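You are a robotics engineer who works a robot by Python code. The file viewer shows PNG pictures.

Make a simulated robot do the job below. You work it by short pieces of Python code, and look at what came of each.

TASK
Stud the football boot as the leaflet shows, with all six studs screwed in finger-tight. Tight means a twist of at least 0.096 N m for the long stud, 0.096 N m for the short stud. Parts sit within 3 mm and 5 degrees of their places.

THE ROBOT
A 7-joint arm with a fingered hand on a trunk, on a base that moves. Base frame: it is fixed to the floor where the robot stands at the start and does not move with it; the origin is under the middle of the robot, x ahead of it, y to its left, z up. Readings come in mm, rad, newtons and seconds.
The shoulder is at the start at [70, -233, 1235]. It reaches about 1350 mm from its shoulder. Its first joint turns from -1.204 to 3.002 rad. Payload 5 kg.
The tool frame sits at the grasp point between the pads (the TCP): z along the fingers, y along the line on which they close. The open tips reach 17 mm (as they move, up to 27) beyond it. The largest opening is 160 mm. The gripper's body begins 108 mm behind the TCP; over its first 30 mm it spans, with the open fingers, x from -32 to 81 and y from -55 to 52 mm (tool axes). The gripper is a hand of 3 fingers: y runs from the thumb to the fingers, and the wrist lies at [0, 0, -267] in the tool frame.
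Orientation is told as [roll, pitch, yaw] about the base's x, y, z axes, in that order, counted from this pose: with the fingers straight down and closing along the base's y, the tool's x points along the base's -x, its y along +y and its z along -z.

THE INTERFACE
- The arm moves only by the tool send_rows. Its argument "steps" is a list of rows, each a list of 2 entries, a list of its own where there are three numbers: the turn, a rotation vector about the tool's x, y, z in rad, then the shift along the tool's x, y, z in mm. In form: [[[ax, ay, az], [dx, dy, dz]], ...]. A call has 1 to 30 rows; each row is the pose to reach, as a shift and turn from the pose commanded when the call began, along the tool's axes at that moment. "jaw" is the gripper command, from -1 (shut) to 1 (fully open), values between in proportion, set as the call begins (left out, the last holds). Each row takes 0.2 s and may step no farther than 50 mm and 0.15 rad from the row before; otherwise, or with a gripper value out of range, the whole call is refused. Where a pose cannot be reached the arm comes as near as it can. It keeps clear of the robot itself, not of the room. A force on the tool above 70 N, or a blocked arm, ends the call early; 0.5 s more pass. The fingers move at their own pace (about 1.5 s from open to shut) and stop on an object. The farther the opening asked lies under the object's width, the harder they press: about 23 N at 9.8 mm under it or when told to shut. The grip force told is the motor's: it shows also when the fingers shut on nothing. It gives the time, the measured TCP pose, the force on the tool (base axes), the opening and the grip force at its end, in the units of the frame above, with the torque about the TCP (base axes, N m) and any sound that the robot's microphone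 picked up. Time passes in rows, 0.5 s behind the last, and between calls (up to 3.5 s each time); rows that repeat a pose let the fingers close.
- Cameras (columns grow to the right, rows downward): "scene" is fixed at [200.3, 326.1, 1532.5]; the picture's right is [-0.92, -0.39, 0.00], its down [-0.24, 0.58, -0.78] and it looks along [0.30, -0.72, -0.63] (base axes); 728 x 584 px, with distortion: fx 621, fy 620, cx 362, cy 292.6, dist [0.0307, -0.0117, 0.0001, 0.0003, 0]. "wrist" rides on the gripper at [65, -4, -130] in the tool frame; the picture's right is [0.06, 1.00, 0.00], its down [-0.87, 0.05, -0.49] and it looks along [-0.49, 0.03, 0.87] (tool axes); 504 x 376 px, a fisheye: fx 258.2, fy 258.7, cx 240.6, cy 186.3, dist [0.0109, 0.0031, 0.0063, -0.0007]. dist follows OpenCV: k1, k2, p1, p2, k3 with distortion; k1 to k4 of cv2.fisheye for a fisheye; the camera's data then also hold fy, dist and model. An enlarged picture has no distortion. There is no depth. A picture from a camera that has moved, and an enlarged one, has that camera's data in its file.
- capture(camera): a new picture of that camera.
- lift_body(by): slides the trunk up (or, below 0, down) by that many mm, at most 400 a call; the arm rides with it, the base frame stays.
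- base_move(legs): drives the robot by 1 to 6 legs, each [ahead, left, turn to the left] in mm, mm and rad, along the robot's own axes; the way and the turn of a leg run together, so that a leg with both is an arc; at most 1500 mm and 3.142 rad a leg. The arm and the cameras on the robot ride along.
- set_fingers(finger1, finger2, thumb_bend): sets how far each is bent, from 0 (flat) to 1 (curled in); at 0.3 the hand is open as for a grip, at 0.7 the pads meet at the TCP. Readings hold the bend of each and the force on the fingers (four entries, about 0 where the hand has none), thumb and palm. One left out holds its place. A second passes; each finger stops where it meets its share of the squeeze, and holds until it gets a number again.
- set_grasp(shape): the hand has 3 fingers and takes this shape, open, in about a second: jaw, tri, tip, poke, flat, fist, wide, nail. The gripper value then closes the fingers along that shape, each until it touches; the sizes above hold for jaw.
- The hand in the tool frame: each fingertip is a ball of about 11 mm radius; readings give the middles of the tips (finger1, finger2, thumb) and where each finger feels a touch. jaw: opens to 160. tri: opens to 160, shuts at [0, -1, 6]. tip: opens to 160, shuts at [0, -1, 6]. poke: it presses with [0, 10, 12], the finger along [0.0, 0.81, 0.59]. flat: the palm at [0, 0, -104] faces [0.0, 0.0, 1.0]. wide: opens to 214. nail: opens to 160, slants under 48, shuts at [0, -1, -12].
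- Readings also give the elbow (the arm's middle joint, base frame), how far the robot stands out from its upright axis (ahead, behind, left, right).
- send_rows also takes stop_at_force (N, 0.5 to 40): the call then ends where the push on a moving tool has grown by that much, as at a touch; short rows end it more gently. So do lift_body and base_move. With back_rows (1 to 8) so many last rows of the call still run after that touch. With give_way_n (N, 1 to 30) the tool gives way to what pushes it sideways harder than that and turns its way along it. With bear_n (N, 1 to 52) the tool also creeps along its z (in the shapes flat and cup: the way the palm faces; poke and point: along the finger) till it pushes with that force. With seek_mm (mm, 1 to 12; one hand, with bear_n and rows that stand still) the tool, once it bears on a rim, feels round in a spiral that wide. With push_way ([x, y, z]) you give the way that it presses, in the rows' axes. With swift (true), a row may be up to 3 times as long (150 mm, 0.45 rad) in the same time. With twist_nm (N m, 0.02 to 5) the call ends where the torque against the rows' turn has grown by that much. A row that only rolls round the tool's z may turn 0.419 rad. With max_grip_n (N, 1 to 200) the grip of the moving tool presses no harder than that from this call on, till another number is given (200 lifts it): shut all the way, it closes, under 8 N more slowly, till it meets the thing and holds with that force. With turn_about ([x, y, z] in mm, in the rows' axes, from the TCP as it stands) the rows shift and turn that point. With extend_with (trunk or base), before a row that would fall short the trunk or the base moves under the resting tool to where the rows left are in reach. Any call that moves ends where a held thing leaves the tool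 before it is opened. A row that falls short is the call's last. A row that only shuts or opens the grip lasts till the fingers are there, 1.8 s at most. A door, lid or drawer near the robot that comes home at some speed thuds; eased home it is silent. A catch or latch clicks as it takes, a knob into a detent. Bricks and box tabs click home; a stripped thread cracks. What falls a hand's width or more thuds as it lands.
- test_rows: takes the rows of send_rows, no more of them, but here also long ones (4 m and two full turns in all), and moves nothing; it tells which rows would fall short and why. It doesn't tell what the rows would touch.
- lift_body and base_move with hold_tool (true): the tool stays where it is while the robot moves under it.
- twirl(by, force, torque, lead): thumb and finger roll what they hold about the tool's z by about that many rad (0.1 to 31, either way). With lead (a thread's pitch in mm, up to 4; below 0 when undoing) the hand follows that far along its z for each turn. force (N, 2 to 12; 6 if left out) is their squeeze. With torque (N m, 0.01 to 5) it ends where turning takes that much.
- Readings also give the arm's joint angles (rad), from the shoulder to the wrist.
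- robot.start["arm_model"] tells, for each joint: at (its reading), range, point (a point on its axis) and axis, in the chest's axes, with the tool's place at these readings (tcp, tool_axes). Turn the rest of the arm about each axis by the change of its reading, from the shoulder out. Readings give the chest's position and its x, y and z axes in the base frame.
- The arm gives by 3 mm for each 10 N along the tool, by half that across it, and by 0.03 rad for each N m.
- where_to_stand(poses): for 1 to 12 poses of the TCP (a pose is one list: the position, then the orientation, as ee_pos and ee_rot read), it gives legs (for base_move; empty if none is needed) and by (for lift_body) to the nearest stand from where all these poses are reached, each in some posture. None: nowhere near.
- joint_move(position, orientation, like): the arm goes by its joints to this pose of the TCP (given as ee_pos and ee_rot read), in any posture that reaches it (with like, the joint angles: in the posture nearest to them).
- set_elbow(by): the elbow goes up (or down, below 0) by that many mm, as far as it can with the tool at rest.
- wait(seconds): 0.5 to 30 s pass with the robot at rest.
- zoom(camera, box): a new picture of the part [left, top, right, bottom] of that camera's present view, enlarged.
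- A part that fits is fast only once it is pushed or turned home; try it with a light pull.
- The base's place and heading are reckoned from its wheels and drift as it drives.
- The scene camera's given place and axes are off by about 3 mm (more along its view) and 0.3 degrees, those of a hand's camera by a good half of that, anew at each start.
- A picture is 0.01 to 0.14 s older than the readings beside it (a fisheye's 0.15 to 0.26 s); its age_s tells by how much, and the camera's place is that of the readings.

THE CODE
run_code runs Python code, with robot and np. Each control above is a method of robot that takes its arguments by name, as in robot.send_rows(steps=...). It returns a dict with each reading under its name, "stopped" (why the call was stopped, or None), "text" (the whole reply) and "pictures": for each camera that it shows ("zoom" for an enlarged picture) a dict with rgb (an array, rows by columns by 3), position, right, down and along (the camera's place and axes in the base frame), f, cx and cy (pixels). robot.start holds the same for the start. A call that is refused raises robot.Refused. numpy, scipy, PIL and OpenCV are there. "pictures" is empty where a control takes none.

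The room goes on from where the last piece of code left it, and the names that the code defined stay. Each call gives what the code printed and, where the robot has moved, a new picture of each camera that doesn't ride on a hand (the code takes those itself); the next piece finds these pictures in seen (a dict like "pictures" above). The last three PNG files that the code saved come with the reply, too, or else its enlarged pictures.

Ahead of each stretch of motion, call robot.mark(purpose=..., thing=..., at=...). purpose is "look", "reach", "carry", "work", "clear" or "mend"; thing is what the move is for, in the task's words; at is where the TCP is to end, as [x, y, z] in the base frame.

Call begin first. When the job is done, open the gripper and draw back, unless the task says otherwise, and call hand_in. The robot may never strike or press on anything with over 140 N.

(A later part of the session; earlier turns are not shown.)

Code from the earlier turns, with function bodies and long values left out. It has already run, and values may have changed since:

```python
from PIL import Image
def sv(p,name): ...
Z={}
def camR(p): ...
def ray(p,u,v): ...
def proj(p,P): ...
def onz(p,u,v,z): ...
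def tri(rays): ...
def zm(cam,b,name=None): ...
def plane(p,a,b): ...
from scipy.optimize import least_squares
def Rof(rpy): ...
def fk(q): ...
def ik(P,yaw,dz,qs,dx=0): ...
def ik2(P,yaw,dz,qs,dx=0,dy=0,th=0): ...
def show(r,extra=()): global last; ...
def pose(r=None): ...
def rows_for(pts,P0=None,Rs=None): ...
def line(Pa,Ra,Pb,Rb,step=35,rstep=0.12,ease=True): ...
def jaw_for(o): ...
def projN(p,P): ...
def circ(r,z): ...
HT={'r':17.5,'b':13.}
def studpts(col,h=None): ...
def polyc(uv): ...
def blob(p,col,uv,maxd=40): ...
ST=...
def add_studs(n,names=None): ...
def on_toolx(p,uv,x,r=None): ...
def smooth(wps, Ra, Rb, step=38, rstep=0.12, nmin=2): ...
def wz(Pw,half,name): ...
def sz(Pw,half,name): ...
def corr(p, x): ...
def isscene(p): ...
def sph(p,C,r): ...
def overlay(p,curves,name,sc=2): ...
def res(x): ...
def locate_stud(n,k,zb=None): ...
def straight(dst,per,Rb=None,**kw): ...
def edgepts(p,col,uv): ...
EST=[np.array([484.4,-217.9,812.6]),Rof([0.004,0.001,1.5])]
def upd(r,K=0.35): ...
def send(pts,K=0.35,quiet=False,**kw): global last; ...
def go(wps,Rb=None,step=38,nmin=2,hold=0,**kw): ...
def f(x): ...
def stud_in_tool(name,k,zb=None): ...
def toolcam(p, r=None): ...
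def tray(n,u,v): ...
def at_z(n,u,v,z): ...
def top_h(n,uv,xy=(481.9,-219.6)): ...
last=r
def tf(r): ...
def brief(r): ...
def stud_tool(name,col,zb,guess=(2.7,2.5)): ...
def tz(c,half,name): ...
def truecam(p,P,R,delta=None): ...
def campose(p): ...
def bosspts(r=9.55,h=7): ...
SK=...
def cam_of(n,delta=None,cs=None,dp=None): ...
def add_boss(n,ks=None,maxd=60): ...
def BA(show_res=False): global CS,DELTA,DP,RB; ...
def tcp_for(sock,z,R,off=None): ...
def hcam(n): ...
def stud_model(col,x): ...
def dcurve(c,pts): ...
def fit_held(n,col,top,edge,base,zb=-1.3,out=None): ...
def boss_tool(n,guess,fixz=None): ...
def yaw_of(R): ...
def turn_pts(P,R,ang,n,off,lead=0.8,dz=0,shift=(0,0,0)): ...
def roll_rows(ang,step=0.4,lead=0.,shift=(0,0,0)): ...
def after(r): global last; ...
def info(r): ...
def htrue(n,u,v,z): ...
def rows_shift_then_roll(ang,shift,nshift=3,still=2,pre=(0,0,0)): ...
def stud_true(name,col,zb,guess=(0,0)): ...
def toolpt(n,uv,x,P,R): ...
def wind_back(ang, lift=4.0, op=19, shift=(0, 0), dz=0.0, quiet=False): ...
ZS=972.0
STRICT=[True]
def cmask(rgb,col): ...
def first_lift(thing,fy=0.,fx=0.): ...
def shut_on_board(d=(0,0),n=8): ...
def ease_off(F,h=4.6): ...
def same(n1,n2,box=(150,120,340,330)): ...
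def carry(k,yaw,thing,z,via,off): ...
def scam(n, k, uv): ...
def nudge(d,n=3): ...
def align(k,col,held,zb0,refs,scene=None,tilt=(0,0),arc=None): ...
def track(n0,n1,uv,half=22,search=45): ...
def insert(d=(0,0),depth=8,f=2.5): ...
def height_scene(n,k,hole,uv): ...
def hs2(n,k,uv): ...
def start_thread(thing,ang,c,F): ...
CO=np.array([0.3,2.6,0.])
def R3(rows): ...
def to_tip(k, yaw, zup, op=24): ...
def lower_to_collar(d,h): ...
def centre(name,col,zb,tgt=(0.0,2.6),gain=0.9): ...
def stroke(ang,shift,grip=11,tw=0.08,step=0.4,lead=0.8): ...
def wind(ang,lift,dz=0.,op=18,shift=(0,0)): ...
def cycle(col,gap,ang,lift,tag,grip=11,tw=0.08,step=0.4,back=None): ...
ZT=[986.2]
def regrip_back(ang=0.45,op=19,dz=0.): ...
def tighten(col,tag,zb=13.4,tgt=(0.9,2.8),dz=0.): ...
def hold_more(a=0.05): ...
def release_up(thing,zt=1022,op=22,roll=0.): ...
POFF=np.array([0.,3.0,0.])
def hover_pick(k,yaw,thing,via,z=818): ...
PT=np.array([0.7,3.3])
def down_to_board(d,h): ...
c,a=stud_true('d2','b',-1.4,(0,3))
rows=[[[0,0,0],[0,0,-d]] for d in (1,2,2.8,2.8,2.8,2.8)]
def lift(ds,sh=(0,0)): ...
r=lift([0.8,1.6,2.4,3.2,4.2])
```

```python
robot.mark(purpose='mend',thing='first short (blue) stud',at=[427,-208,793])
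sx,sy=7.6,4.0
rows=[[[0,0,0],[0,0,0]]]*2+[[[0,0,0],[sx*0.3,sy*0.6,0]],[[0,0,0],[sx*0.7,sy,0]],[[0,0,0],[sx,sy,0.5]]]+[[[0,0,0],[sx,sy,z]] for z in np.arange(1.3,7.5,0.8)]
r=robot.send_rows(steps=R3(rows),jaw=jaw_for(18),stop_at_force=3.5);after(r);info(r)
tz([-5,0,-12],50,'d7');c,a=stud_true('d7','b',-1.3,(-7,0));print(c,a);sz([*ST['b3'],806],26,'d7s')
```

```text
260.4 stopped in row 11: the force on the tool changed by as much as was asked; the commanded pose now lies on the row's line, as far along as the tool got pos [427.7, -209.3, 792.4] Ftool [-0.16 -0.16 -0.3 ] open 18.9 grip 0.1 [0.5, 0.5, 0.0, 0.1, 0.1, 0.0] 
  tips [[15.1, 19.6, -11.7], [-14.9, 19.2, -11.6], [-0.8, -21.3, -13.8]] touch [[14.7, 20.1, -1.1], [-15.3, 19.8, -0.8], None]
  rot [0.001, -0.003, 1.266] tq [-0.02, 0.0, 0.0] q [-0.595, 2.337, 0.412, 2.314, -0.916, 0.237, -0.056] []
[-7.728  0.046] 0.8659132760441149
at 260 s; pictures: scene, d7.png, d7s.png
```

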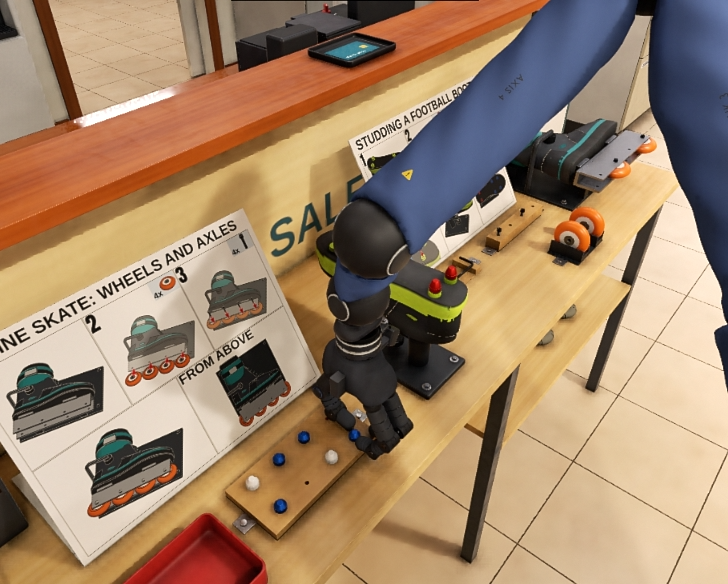

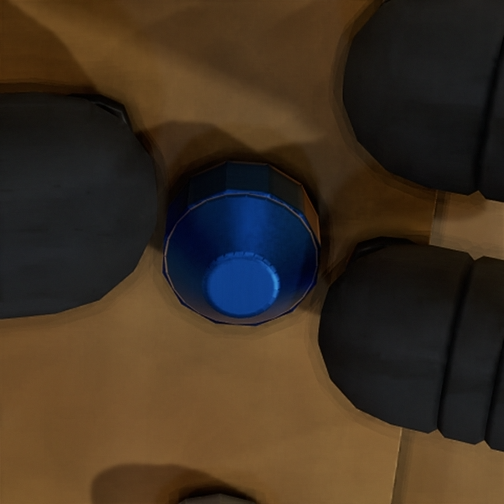

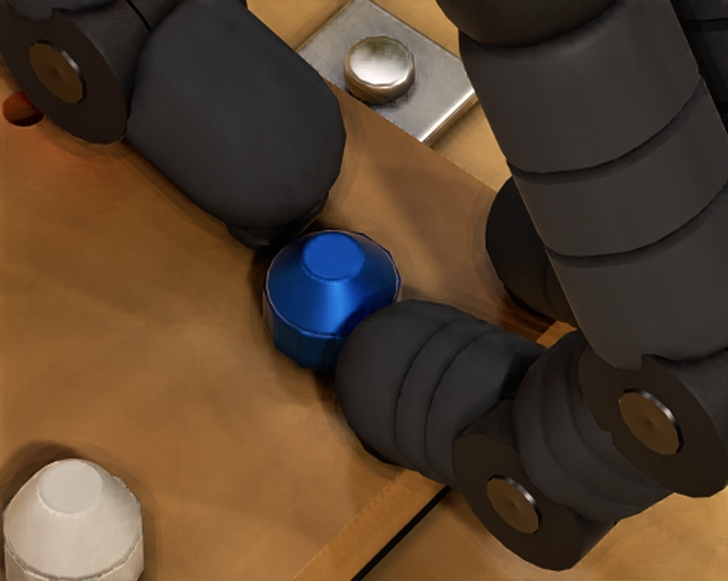

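```python
r=robot.send_rows(steps=[[[0.,0.,0.],[0.,0.,0.]]]*5,jaw=jaw_for(2),max_grip_n=10,bear_n=2.5);after(r);info(r)
tz([-5,0,-12],50,'d8');sz([*ST['b3'],806],26,'d8s')
```

```text
262.0 None pos [427.4, -210.2, 792.2] Ftool [-0.14 -0.14 -2.  ] open 5.7 grip 9.3 [0.0, 8.2, 0.0, 0.0, 7.8, 0.0] 
  tips [[15.1, 5.8, -13.7], [-14.4, 16.5, -12.0], [0.1, -16.9, -14.0]] touch [None, [-11.2, 9.6, -5.9], [-6.8, -9.2, -3.7]]
  rot [0.001, -0.005, 1.27] tq [0.03, 0.02, 0.0] q [-0.595, 2.337, 0.412, 2.313, -0.916, 0.236, -0.056] []
at 262 s; pictures: scene, d8.png, d8s.png
```

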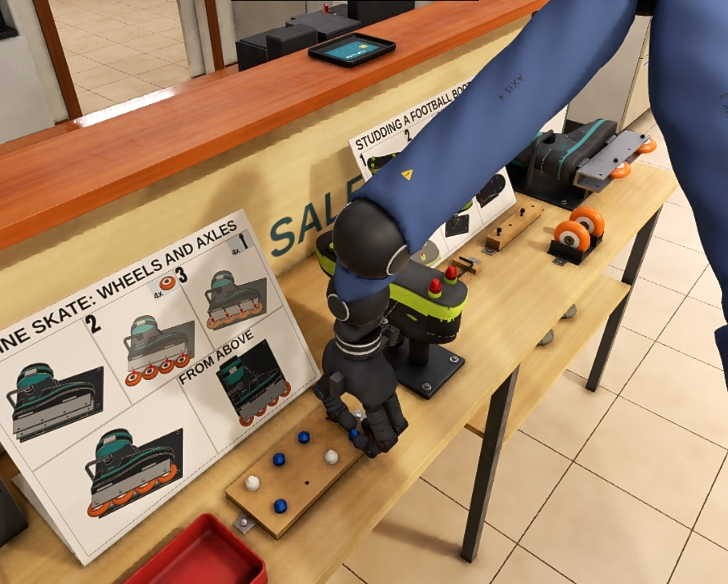

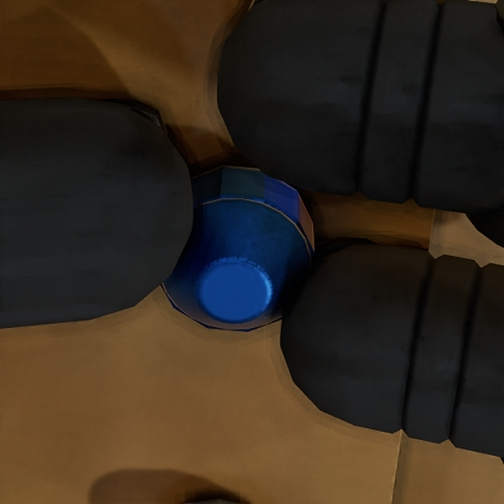

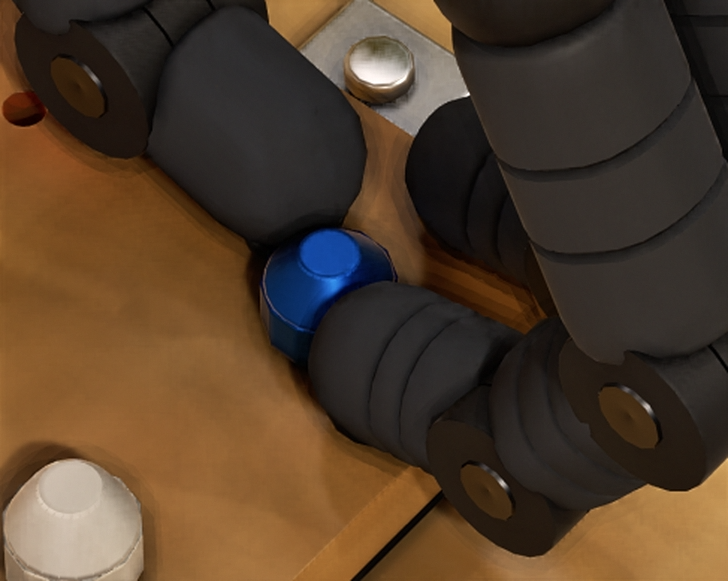

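```python
robot.mark(purpose='carry',thing='first short (blue) stud',at=[427,-210,797])
r=lift([1,2,3,4,5.2]);tz([-5,0,-12],50,'d9');sz([*ST['b3'],806],26,'d9s');print(track('d8','d9',(236,290),40,25))
```

```text
263.4 None pos [426.9, -209.6, 795.1] Ftool [ 0.37 -0.57  0.19] open 4.2 grip 9.7 [0.0, 7.4, 0.1, 0.1, 7.3, 0.1] 
  tips [[15.0, 5.1, -13.8], [-14.5, 16.1, -10.3], [0.2, -15.9, -13.2]] touch [None, [-9.9, 8.6, -6.1], [-7.6, -8.3, -2.9]]
  rot [0.003, -0.003, 1.27] tq [0.03, 0.0, 0.01] q [-0.588, 2.339, 0.414, 2.313, -0.92, 0.244, -0.056] []
((np.int64(239), np.int64(285)), 0.9904770851135254)
at 263 s; pictures: scene, d9.png, d9s.png
```

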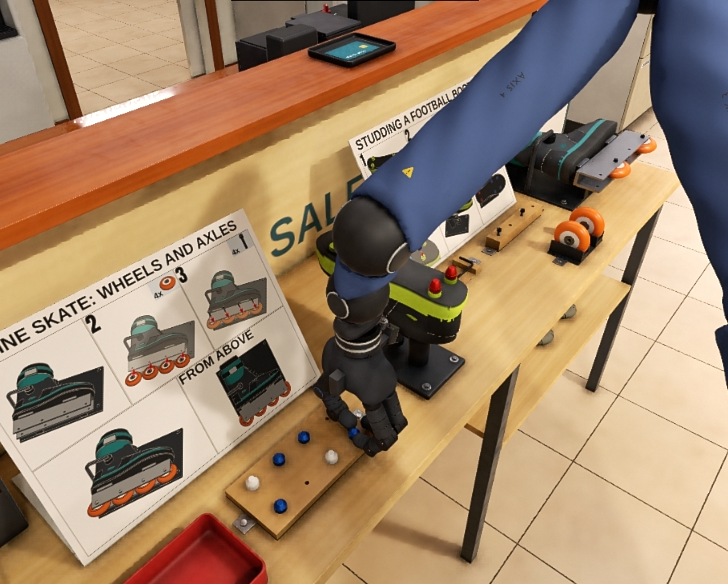

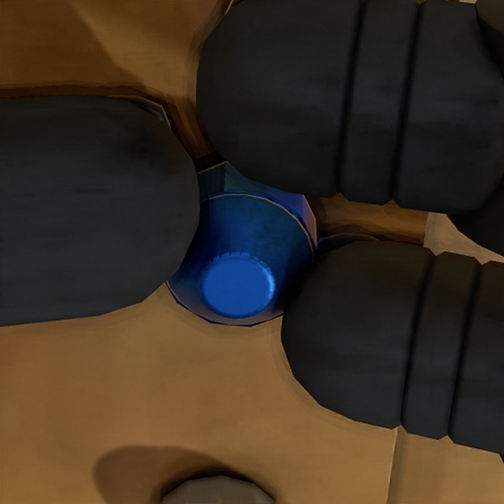

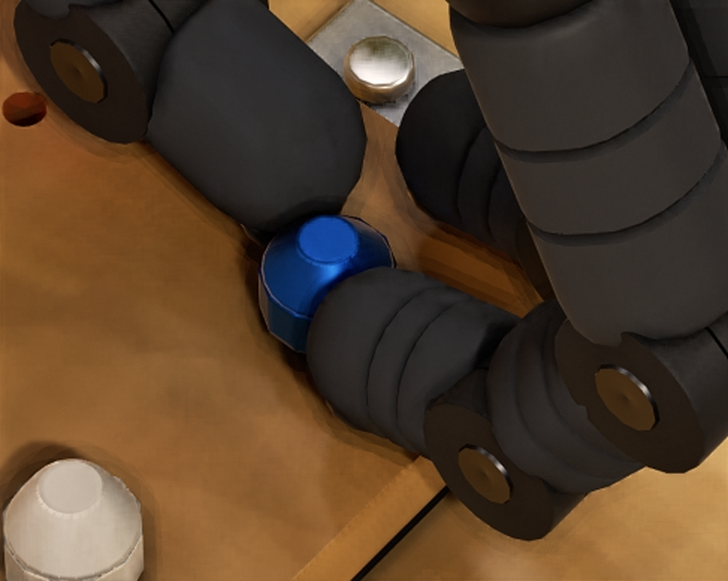

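```python
r=lift([1,2.2,4,6.5,9],sh=(0.15,-0.3));tz([-5,0,-12],50,'d10');sz([*ST['b3'],812],26,'d10s');print(track('d9','d10',(239,285),40,25))
```

```text
264.9 None pos [428.8, -209.3, 804.2] Ftool [-0.2   0.05  0.08] open 4.2 grip 10.1 [0.0, 7.3, 0.1, 0.0, 7.3, 0.1] 
  tips [[15.0, 5.1, -13.8], [-14.5, 16.1, -10.3], [0.2, -15.9, -13.2]] touch [None, [-10.0, 8.6, -6.0], [-7.5, -8.6, -3.0]]
  rot [0.003, -0.003, 1.27] tq [-0.03, 0.0, 0.02] q [-0.572, 2.34, 0.415, 2.313, -0.925, 0.262, -0.056] []
((np.int64(239), np.int64(285)), 0.9932383298873901)
at 265 s; pictures: scene, d10.png, d10s.png
```

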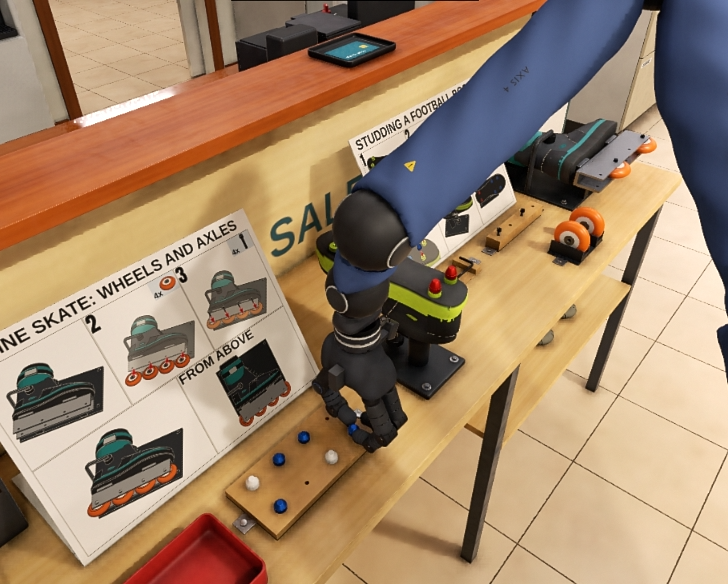

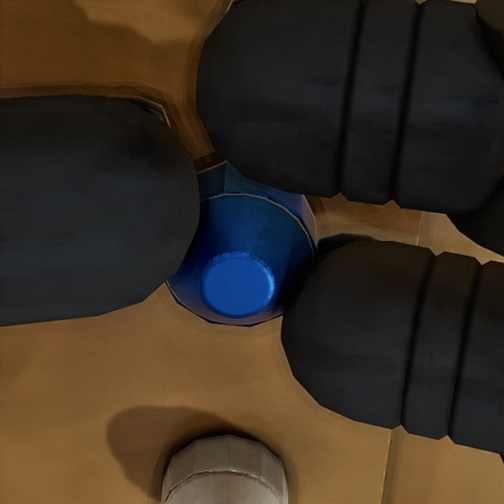

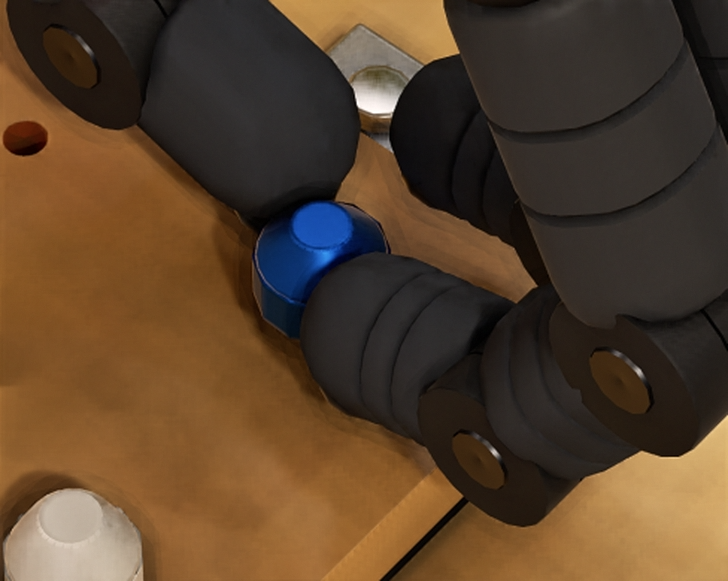

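```python
hb=htrue('d10',239,285,-0.7-13);print(hb)
r=carry('bR',2.3,'first short (blue) stud',986,[EST[0]+[0,0,110],[440,-310,1030]],[hb[0],hb[1],0])
def look(k,tag,hb):
    tz([22,0,8],90,tag);tz([hb[0]+4,hb[1],0],26,tag+'z');sz(np.array(SK[k])+[0,0,10],25,tag+'s')
look('bR','e1',hb)
```

```text
[ -7.359   0.075 -13.7  ]
268.5 None pos [481.7, -446.9, 989.7] Ftool [-0.24 -0.48 -0.9 ] open 4.1 grip 10.0 [0.0, 7.2, 0.1, 0.0, 7.1, 0.0] 
  tips [[15.0, 5.1, -13.8], [-14.5, 16.1, -10.3], [0.2, -15.9, -13.2]] touch [None, [-10.4, 8.8, -5.8], [-6.7, -9.2, -4.1]]
  rot [0.001, 0.0, 2.302] tq [-0.03, 0.01, 0.02] q [-0.192, 2.342, 0.068, 1.897, -1.114, 0.642, -1.71] []
at 268 s; pictures: scene, e1.png, e1z.png, e1s.png
```

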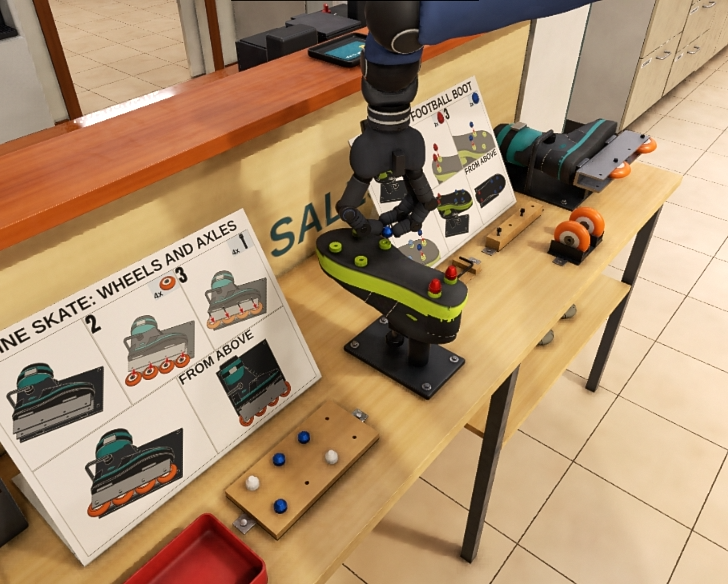

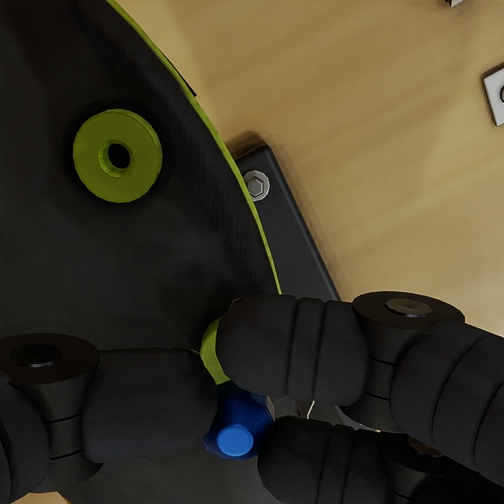

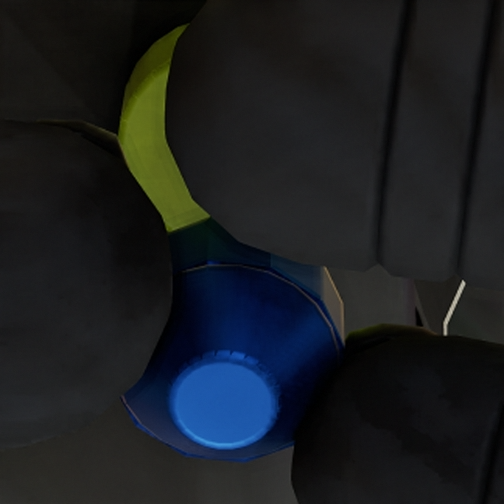

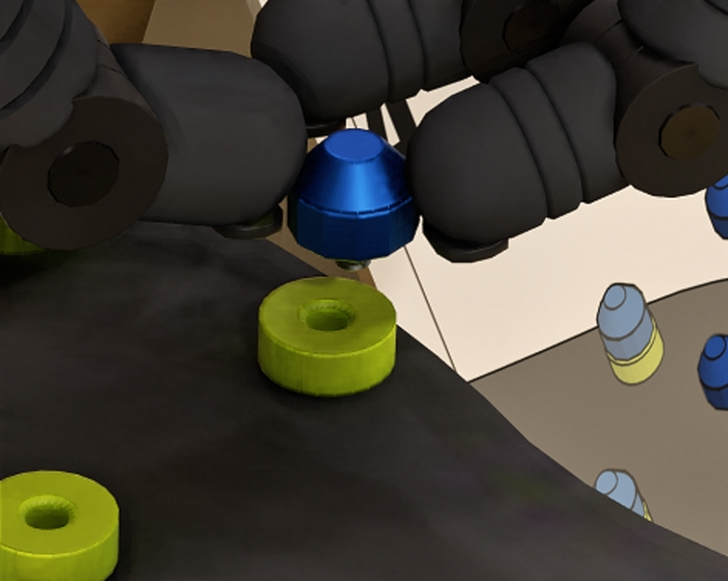

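```python
arc=('e1z',[(119,137),(124,112),(140,84),(162,62),(126,165),(145,200)])
d,tp=align('bR','b',('e1z',224,404),-0.3,[('e1',SK['tR'],(115,158))],('e1s',(327,314),(353,144)),tilt=(0,0.35),arc=arc)
d2,tp=align('bR','b',('e1z',224,404),-0.3,[('e1',SK['tR'],(115,158))],('e1s',(327,314),(353,144)),tilt=(0,0.35))
```

```text
hand [ 482.  -447.2  991.5] zb 1.4 top [ -9.   -0.3 -11.6] res [-0.8  0.7  2.8  1.4 -0.7 -2.1 -1.9  0.1  0.2  0.2  0.1  0.1  1.   1.3]
socket - tip (tool) [ 5.84 -0.45 11.81]
hand [ 482.  -447.9  990.3] zb 0.8 top [ -8.6  -0.3 -12.2] res [-0.8  0.4  2.   0.9 -2.3 -0.5 -1.5  0.1]
socket - tip (tool) [ 4.98 -0.89 11.18]
at 268 s; pictures: none, as the robot has not moved
```

```python
r=nudge([5.2,-0.6,8.0]);look('bR','e2',hb)
def boss_px(n,uv):
    # centre of a free boss's top face, from its outline
    q=hcam(n);bp=bosspts(RB)*[1,1,-1];b=blob(Z[n],'g',np.array(uv,float),70)
    o,dv=ray(q,*uv);g=o+dv*((EST[0][2]-ZS)-o[2])/dv[2]
    x=least_squares(lambda x:polyc(projN(q,bp+[x[0],x[1],g[2]]))[0]-b[1],g[:2]).x
    return projN(q,[[x[0],x[1],g[2]]])[0]
ref=boss_px('e2',(112,190));stp,_=track('e1s','e2s',(353,144),28,70);print(ref,stp,boss_px('e1',(115,158)))
d2,tp=align('bR','b',('e2z',224,404),-0.3,[('e2',SK['tR'],ref)],('e2s',(327,314),stp),tilt=(0,0.35))
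```

```text
269.3 None pos [486.1, -452.9, 981.0] Ftool [-0.09 -0.35  0.3 ] open 4.1 grip 9.9 [0.0, 7.2, 0.0, 0.1, 7.1, 0.1] 
  tips [[15.0, 5.1, -13.8], [-14.5, 16.1, -10.3], [0.2, -15.9, -13.2]] touch [None, [-10.6, 8.9, -5.6], [-7.2, -9.6, -3.7]]
[109.367 189.631] (np.int64(336), np.int64(168)) [115.5   158.461]
hand [ 485.6 -451.7  982.7] zb 0.4 top [ -8.3  -0.3 -12.6] res [-0.8  0.3  2.1  0.6 -2.  -0.4 -1.5  0.2]
socket - tip (tool) [-0.49 -0.77  3.99]
at 269 s; pictures: scene, e2.png, e2z.png, e2s.png
```

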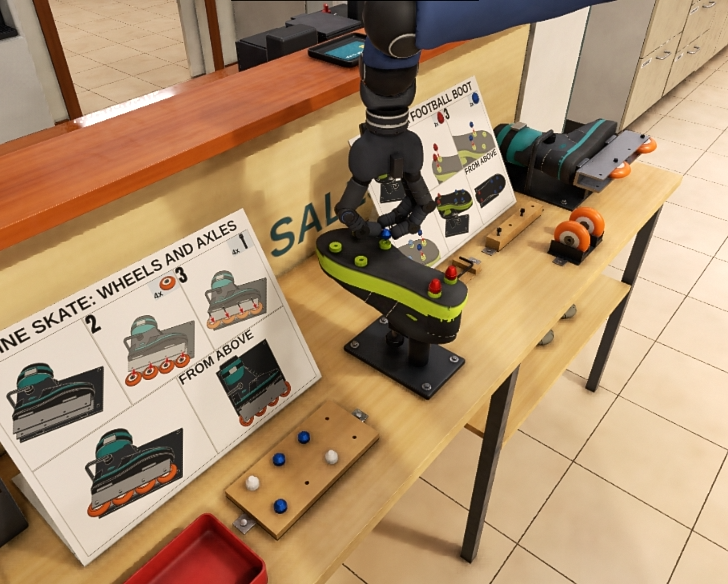

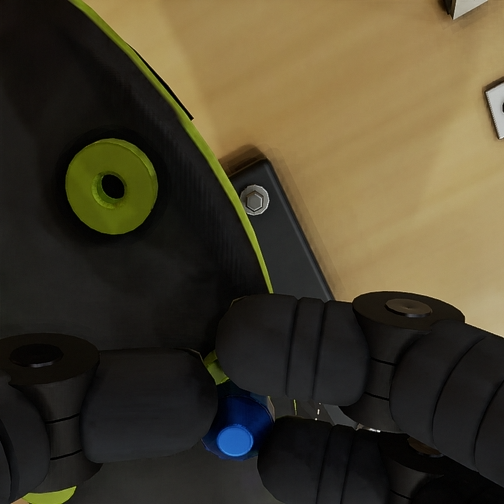

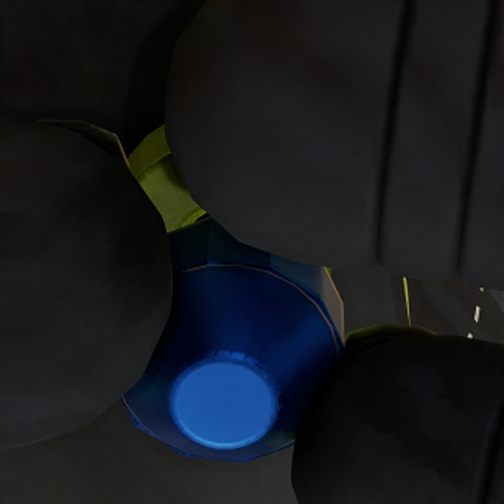

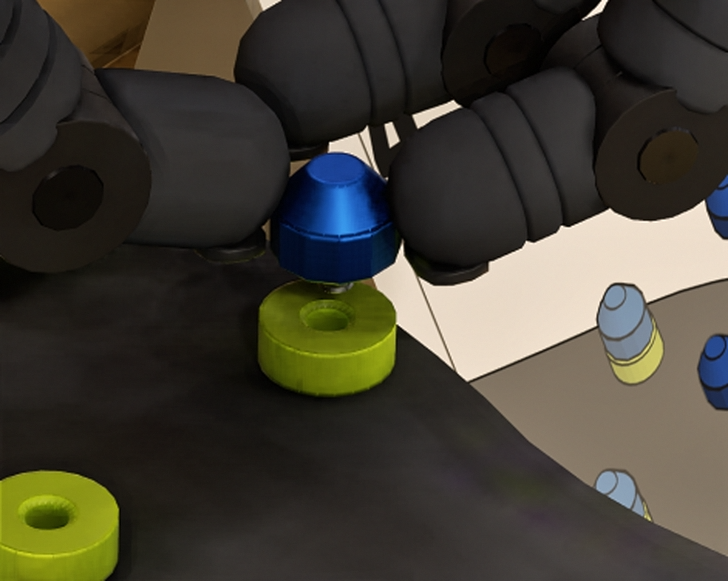

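```python
names="after info brief tf send go smooth rows_for Rof yaw_of jaw_for R3 roll_rows tz sz zm overlay hcam htrue stud_true track boss_px scam hs2 align nudge insert look carry lift hover_pick down_to_board shut_on_board start_thread to_tip lower_to_collar centre stroke wind cycle regrip_back tighten hold_more release_up tcp_for".split()
print(SK);print(ST);print(HT,hb,CO,POFF,ZT,STRICT);print(EST)
tz([22,0,8],90,'e2b');tz([hb[0]+4,hb[1],0],26,'e2bz');sz(np.array(SK['bR'])+[0,0,10],25,'e2bs')
```

```text
{'hL': [np.float64(371.0449588881835), np.float64(-359.3341001121234), 972.0], 'hR': [np.float64(358.8269928464063), np.float64(-398.46470510430004), 972.0], 'bL': [np.float64(497.856127492925), np.float64(-387.52068700632805), 972.0], 'bR': [np.float64(480.20808300875467), np.float64(-444.66998226848847), 972.0], 'tL': [np.float64(549.5021745239915), np.float64(-406.3515080007711), 972.0], 'tR': [np.float64(533.0027210064073), np.float64(-459.5450415105733), 972.0]}
{'r1': [np.float64(481.52318429231843), np.float64(-217.10974522533994)], 'b1': [np.float64(496.10839772913613), np.float64(-169.4549453370974)], 'b2': [np.float64(510.840763126124), np.float64(-121.86447016282638)], 'b3': [np.float64(429.7736513510495), np.float64(-201.2188509920996)], 'r2': [np.float64(459.44057097838294), np.float64(-106.03078318783665)], 'b4': [np.float64(473.98239737113744), np.float64(-58.23474543890038)]}
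{'r': 18.0, 'b': 13.0} [ -7.359   0.075 -13.7  ] [0.3 2.6 0. ] [0. 3. 0.] [986.2] [True]
[array([ 487.601, -452.528,  979.551]), array([[ 0.667, -0.745, -0.   ],
       [-0.745, -0.667, -0.   ],
       [ 0.   ,  0.001, -1.   ]])]
at 269 s; pictures: e2b.png, e2bz.png, e2bs.png
```

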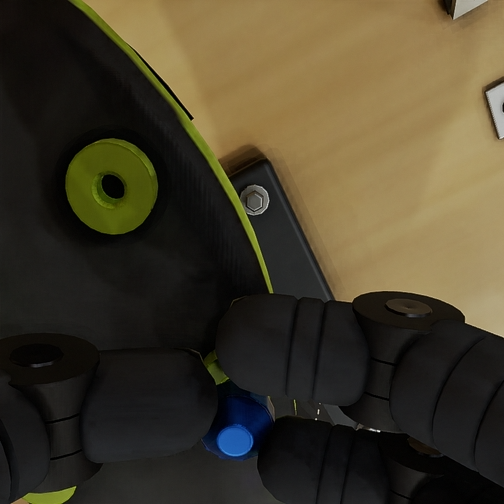

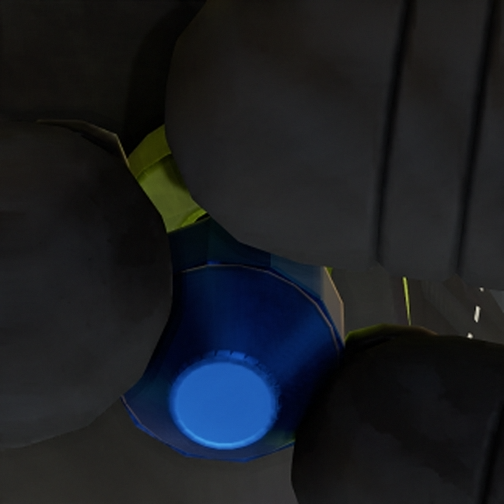

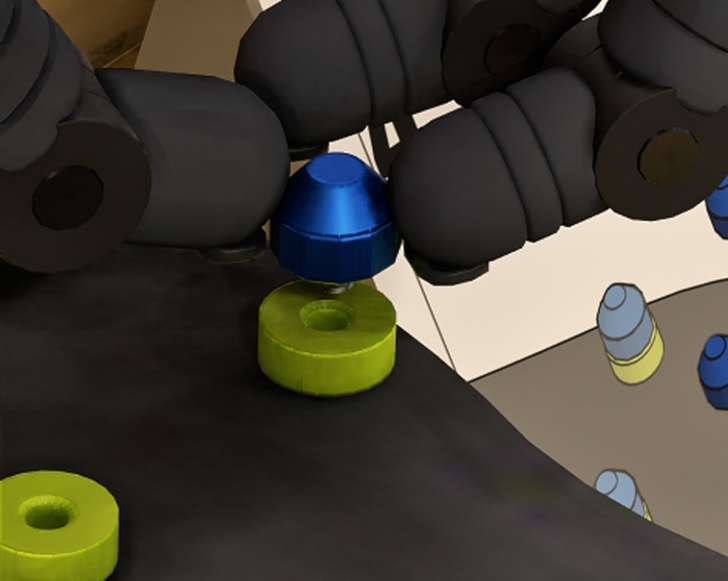

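```python
robot.mark(purpose='carry',thing='short blue stud to the right ball socket',at=[487.,-452.,975.])
r=nudge([-0.1,-1.0,1.6]);look('bR','e3',hb)
```

```text
270.2 None pos [486.9, -451.5, 980.4] Ftool [ 0.14 -0.01  0.7 ] open 4.1 grip 10.1 [0.0, 7.1, 0.1, 0.0, 7.0, 0.0] 
  tips [[15.0, 5.1, -13.8], [-14.5, 16.1, -10.3], [0.2, -15.9, -13.2]] touch [None, [-10.4, 9.0, -6.1], [-6.7, -9.1, -2.8]]
at 270 s; pictures: scene, e3.png, e3z.png, e3s.png
```

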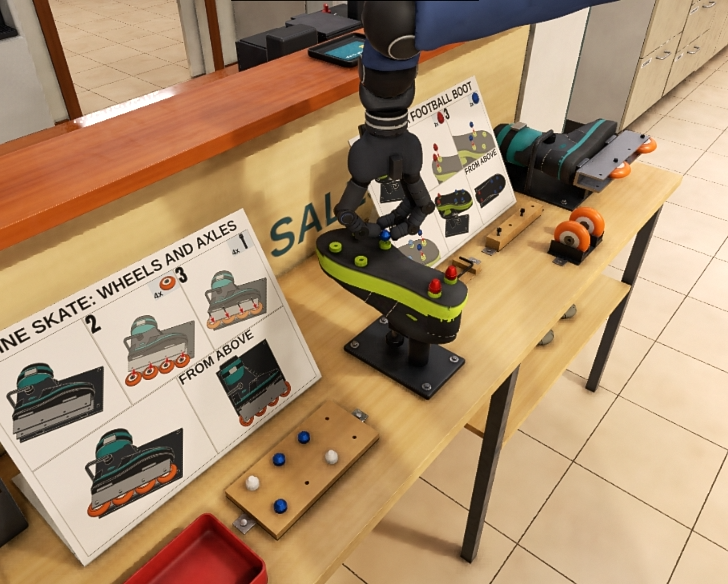

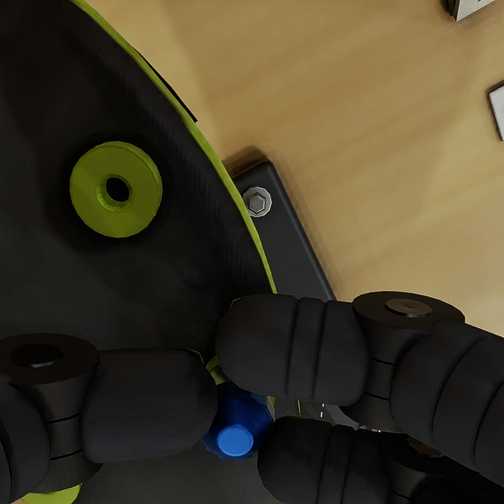

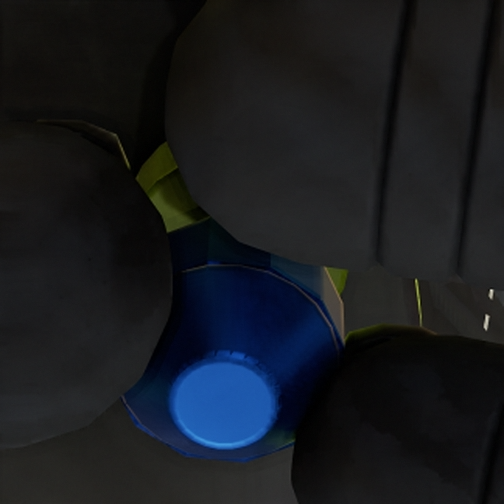

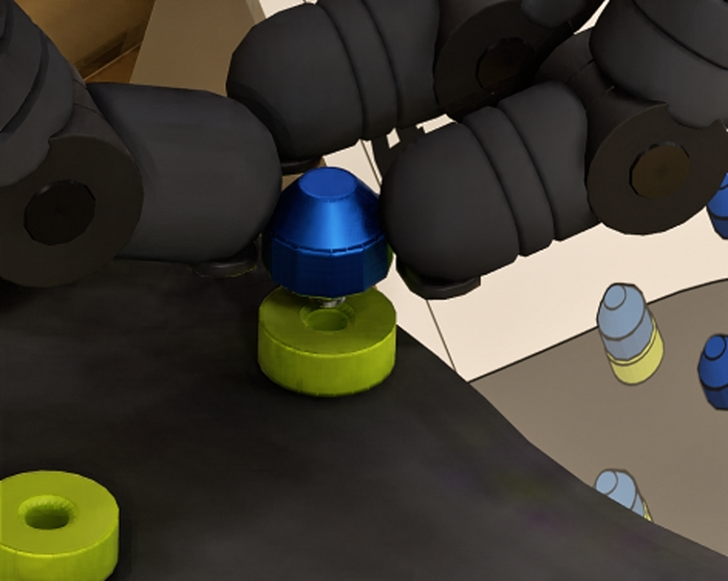

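```python
uv=boss_px('e3',(116,190));print(uv)
d,t=align('bR','b',('e3z',224,404),-0.3,[('e3',SK['tR'],uv)],('e3s',(327,314),(327.5,182)),(0,0.35))
```

```text
[113.866 192.752]
hand [ 486.6 -451.1  981.1] zb 0.8 top [ -8.6  -0.3 -12.2] res [-0.6  0.3  1.8  0.9 -2.1 -0.5 -1.5  0.1]
socket - tip (tool) [-0.49  0.42  2.01]
at 270 s; pictures: none, as the robot has not moved
```

```python
r=insert((-0.1,0.1),depth=7.5)
look('bR','e4',hb)
```

```text
272.1 stopped in row 7: the force on the tool changed by as much as was asked; the commanded pose now lies on the row's line, as far along as the tool got pos [486.9, -452.7, 974.6] Ftool [-1.24 -1.91 -0.2 ] open 4.0 grip 10.1 [0.1, 6.6, 0.0, 0.1, 8.3, 0.0] 
  tips [[15.0, 5.1, -13.8], [-14.5, 16.1, -10.3], [0.2, -15.9, -13.2]] touch [None, [-9.9, 9.2, -6.3], [-7.4, -8.5, -3.6]]
  rot [0.002, 0.0, 2.3] tq [0.01, -0.02, -0.01] q [-0.213, 2.334, 0.066, 1.892, -1.1, 0.623, -1.709] []
at 272 s; pictures: scene, e4.png, e4z.png, e4s.png
```

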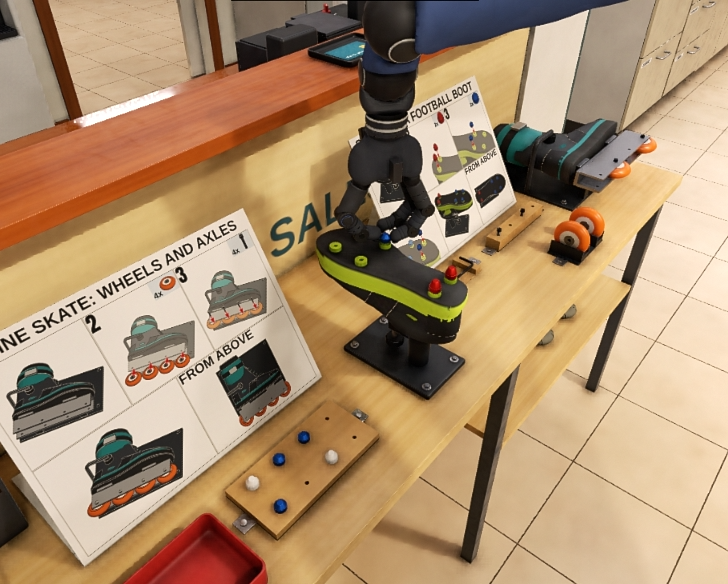

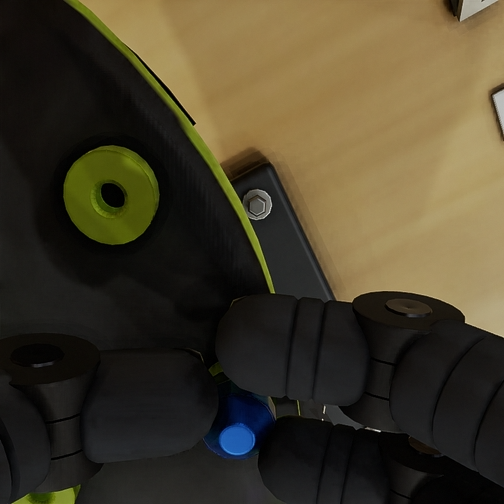

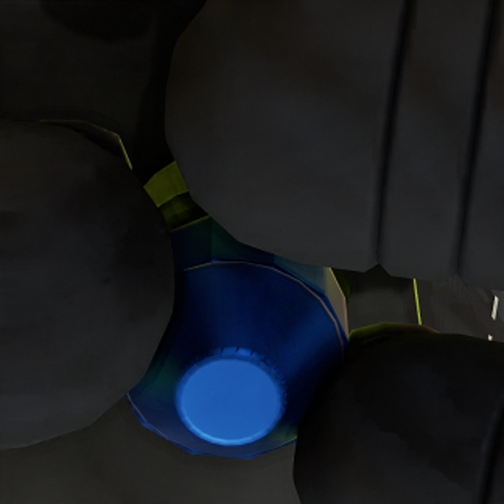

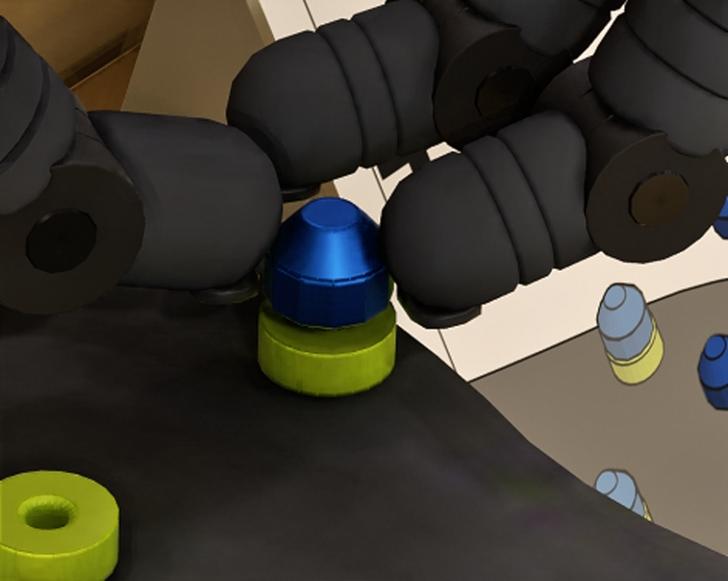

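```python
print(hs2('e4s','bR',(327.5,213)), hs2('e3s','bR',(327.5,182)))
print(htrue('e4z',230,399,-12.7),htrue('e3z',224,404,-12.7))
print(tf(last))
```

```text
(np.float64(16.72), 0.59) (np.float64(21.7), 0.72)
[ -7.828   0.119 -12.7  ] [ -8.269  -0.28  -12.7  ]
[-1.241 -1.913 -0.204]
at 272 s; pictures: none, as the robot has not moved
```

```python
def start_thread(thing,ang,c,F,step=0.14):
    robot.mark(purpose='work',thing=thing,at=[float(v) for v in EST[0]])
    sh=np.r_[np.clip(F[:2]/2.3,-1.3,1.3),0.2]
    rows=[[[0.,0.,0.],[float(v) for v in sh]]]+[[a,[float(sh[0]),float(sh[1]),float(sh[2]+b[2])]] for a,b in roll_rows(ang,step,lead=0.8)]
    r=robot.send_rows(steps=rows,turn_about=[float(c[0]),float(c[1]),0.],twist_nm=0.1);after(r);info(r);return r
r=start_thread('short blue stud, right ball socket',0.8,(-7.8,0.1),tf(last))
look('bR','e5',hb)
```

```text
274.1 None pos [480.8, -452.8, 975.2] Ftool [ 3.26  1.87 -1.68] open 3.7 grip 10.4 [0.1, 9.1, 0.1, 0.0, 8.4, 0.0] 
  tips [[15.0, 5.1, -13.8], [-14.5, 16.1, -10.3], [0.2, -15.9, -13.2]] touch [None, [-9.1, 8.8, -3.3], [-5.5, -7.9, -3.0]]
  rot [-0.002, 0.007, 1.498] tq [0.03, -0.01, 0.03] q [-0.213, 2.271, 0.129, 1.894, -1.196, 0.585, -0.934] []
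at 274 s; pictures: scene, e5.png, e5z.png, e5s.png
```

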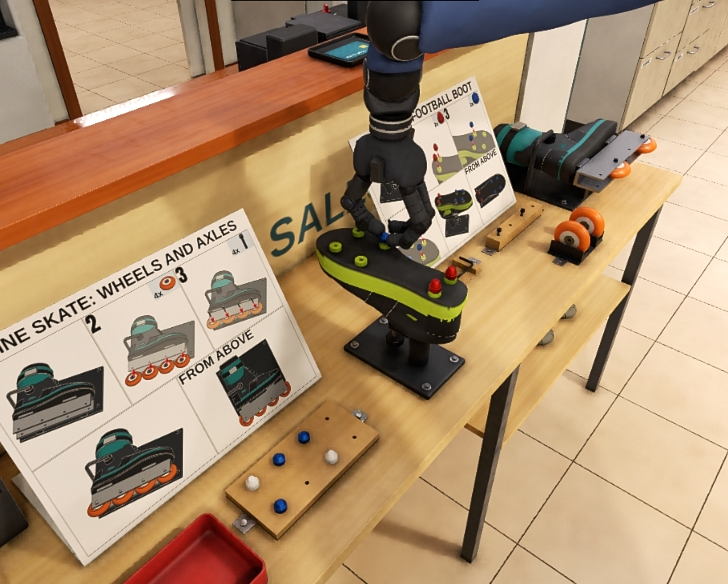

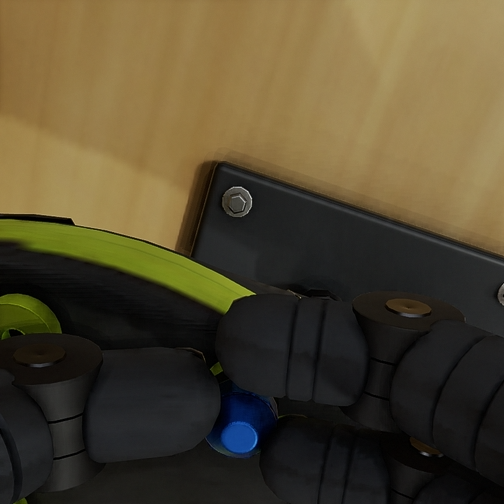

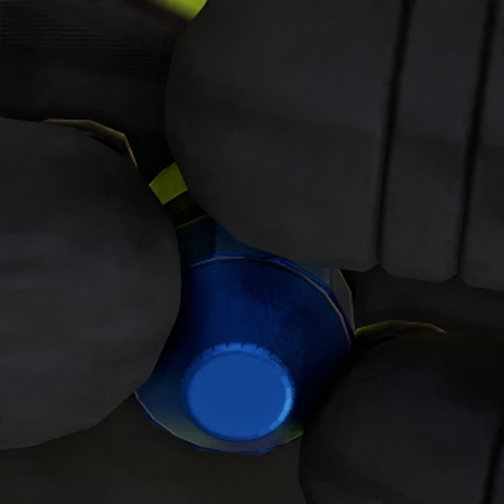

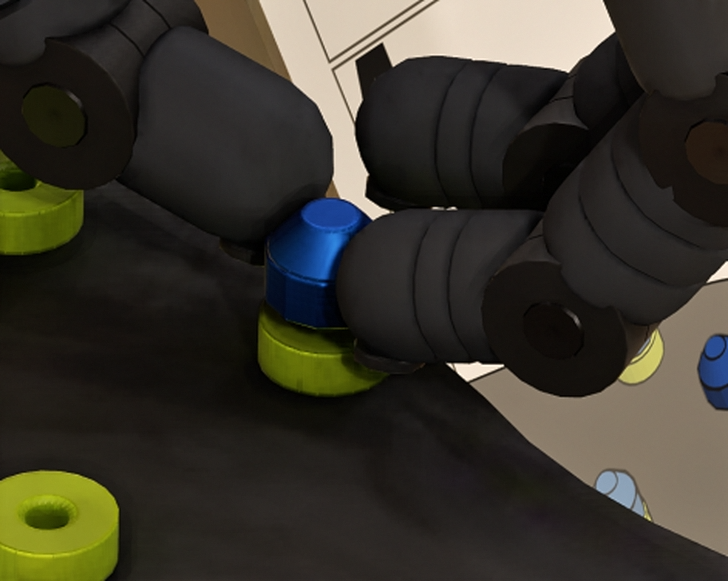

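```python
def to_tip(c,yaw,zup,op=24,ang=None):
    # let go, rise while centring over the stud (c in tool axes), roll back to yaw, change shape
    P,R=EST
    if ang is None: ang=-((yaw-yaw_of(R))%(2*np.pi))
    d=np.array(c,float)-CO[:2];h=zup-P[2];s=np.sign(ang)
    rows=[[[0,0,0],[0,0,0]],[[0,0,0],[d[0]*0.2,0,-h*0.3]],[[0,0,0.04*s],[d[0]*0.7,d[1]*0.6,-h*0.7]],[[0,0,0.16*s],[d[0],d[1],-h]]]
    a0=0.16*s;rows+=[[[0,0,a0+a[2]],[d[0],d[1],-h]] for a,b in roll_rows(ang-a0,0.38)]
    r=robot.send_rows(steps=R3(rows),jaw=jaw_for(op),turn_about=[float(v) for v in CO]);after(r);info(r)
    r=robot.set_grasp(shape='tip');after(r);return r
robot.mark(purpose='reach',thing='short blue stud, right ball socket (fingertip grip for screwing)',at=[481.,-445.,986.5])
r=to_tip((-6.8,0.9),3.15,1010);info(r)
STRICT[0]=False
tz([4,2,20],60,'e6');sz(np.array(SK['bR'])+[0,0,10],25,'e6s')
print(stud_true('e6','b',EST[0][2]-ZS-3.6,(0,2.6)))
```

```text
277.9 None pos [480.5, -444.3, 1009.6] Ftool [-0.21  0.5   0.1 ] open 23.2 grip 0.0 [0.0, 0.1, 0.0, 0.0, 0.1, 0.0] 
  tips [[15.1, 21.6, -12.1], [-15.3, 23.4, -10.4], [0.3, -24.1, -13.1]] touch None
  rot [0.005, 0.005, -3.132] tq [0.03, 0.01, 0.04] q [-0.168, 2.377, 0.054, 1.895, -1.101, 0.672, -2.56] []
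278.8 None pos [480.2, -445.4, 1010.2] Ftool [-1.01  0.09  0.99] open 158.9 grip 0.0 [0.0, 0.0, 0.0, 0.0, 0.1, 0.0] 
  tips [[15.3, 89.3, 6.6], [-14.6, 88.6, 7.5], [0.2, -90.1, 6.1]] touch None
  rot [0.004, 0.006, -3.135] tq [-0.03, 0.03, 0.01] q [-0.168, 2.377, 0.052, 1.895, -1.101, 0.674, -2.559] []
(array([-0.33 ,  0.564]), np.float64(0.9302555684497846))
at 279 s; pictures: scene, e6.png, e6s.png
```

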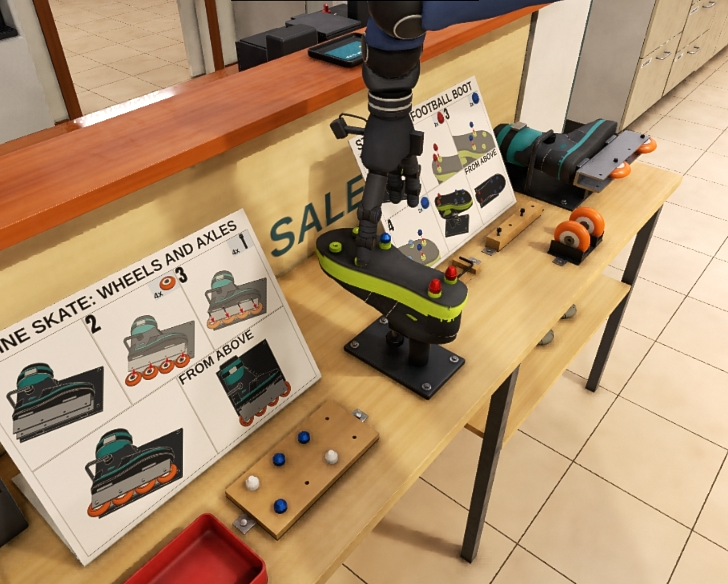

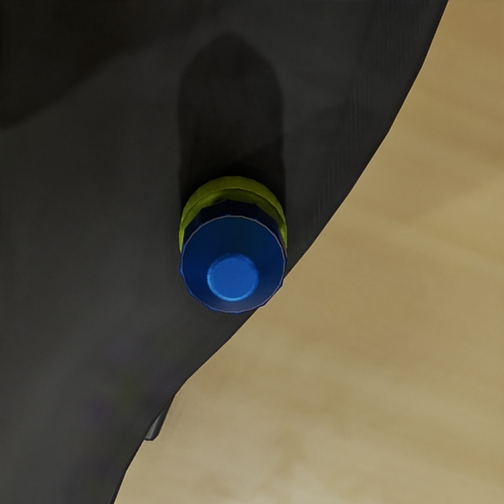

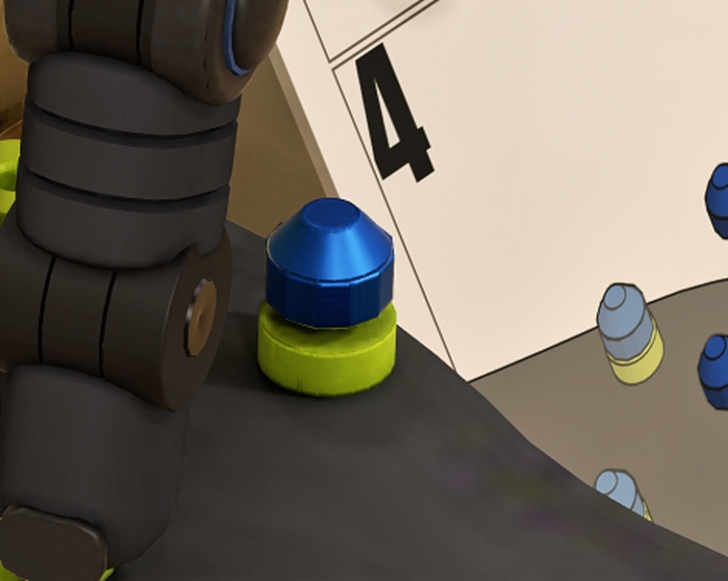

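```python
zb=EST[0][2]-ZS-3.6
c,a=stud_true('e6','b',zb,(0,2.6));print(c,a,htrue('e6',232,277,zb-13))
q=hcam('e6')
overlay(Z['e6'],[projN(q,circ(8.7,0)+[c[0],c[1],zb]),projN(q,circ(8.7,0)+[c[0],c[1],zb-7]),projN(q,circ(4,0)+[c[0],c[1],zb-13]),projN(q,circ(RB,0)+[c[0],c[1],zb+3.6])],'ov.png')
Image.fromarray((cmask(Z['e6']['rgb'],'b')*255).astype(np.uint8)).save('m.png')
```

```text
[-0.33   0.564] 0.9302555684497846 [ 0.494  0.563 21.6  ]
at 279 s; pictures: ov.png, m.png
```

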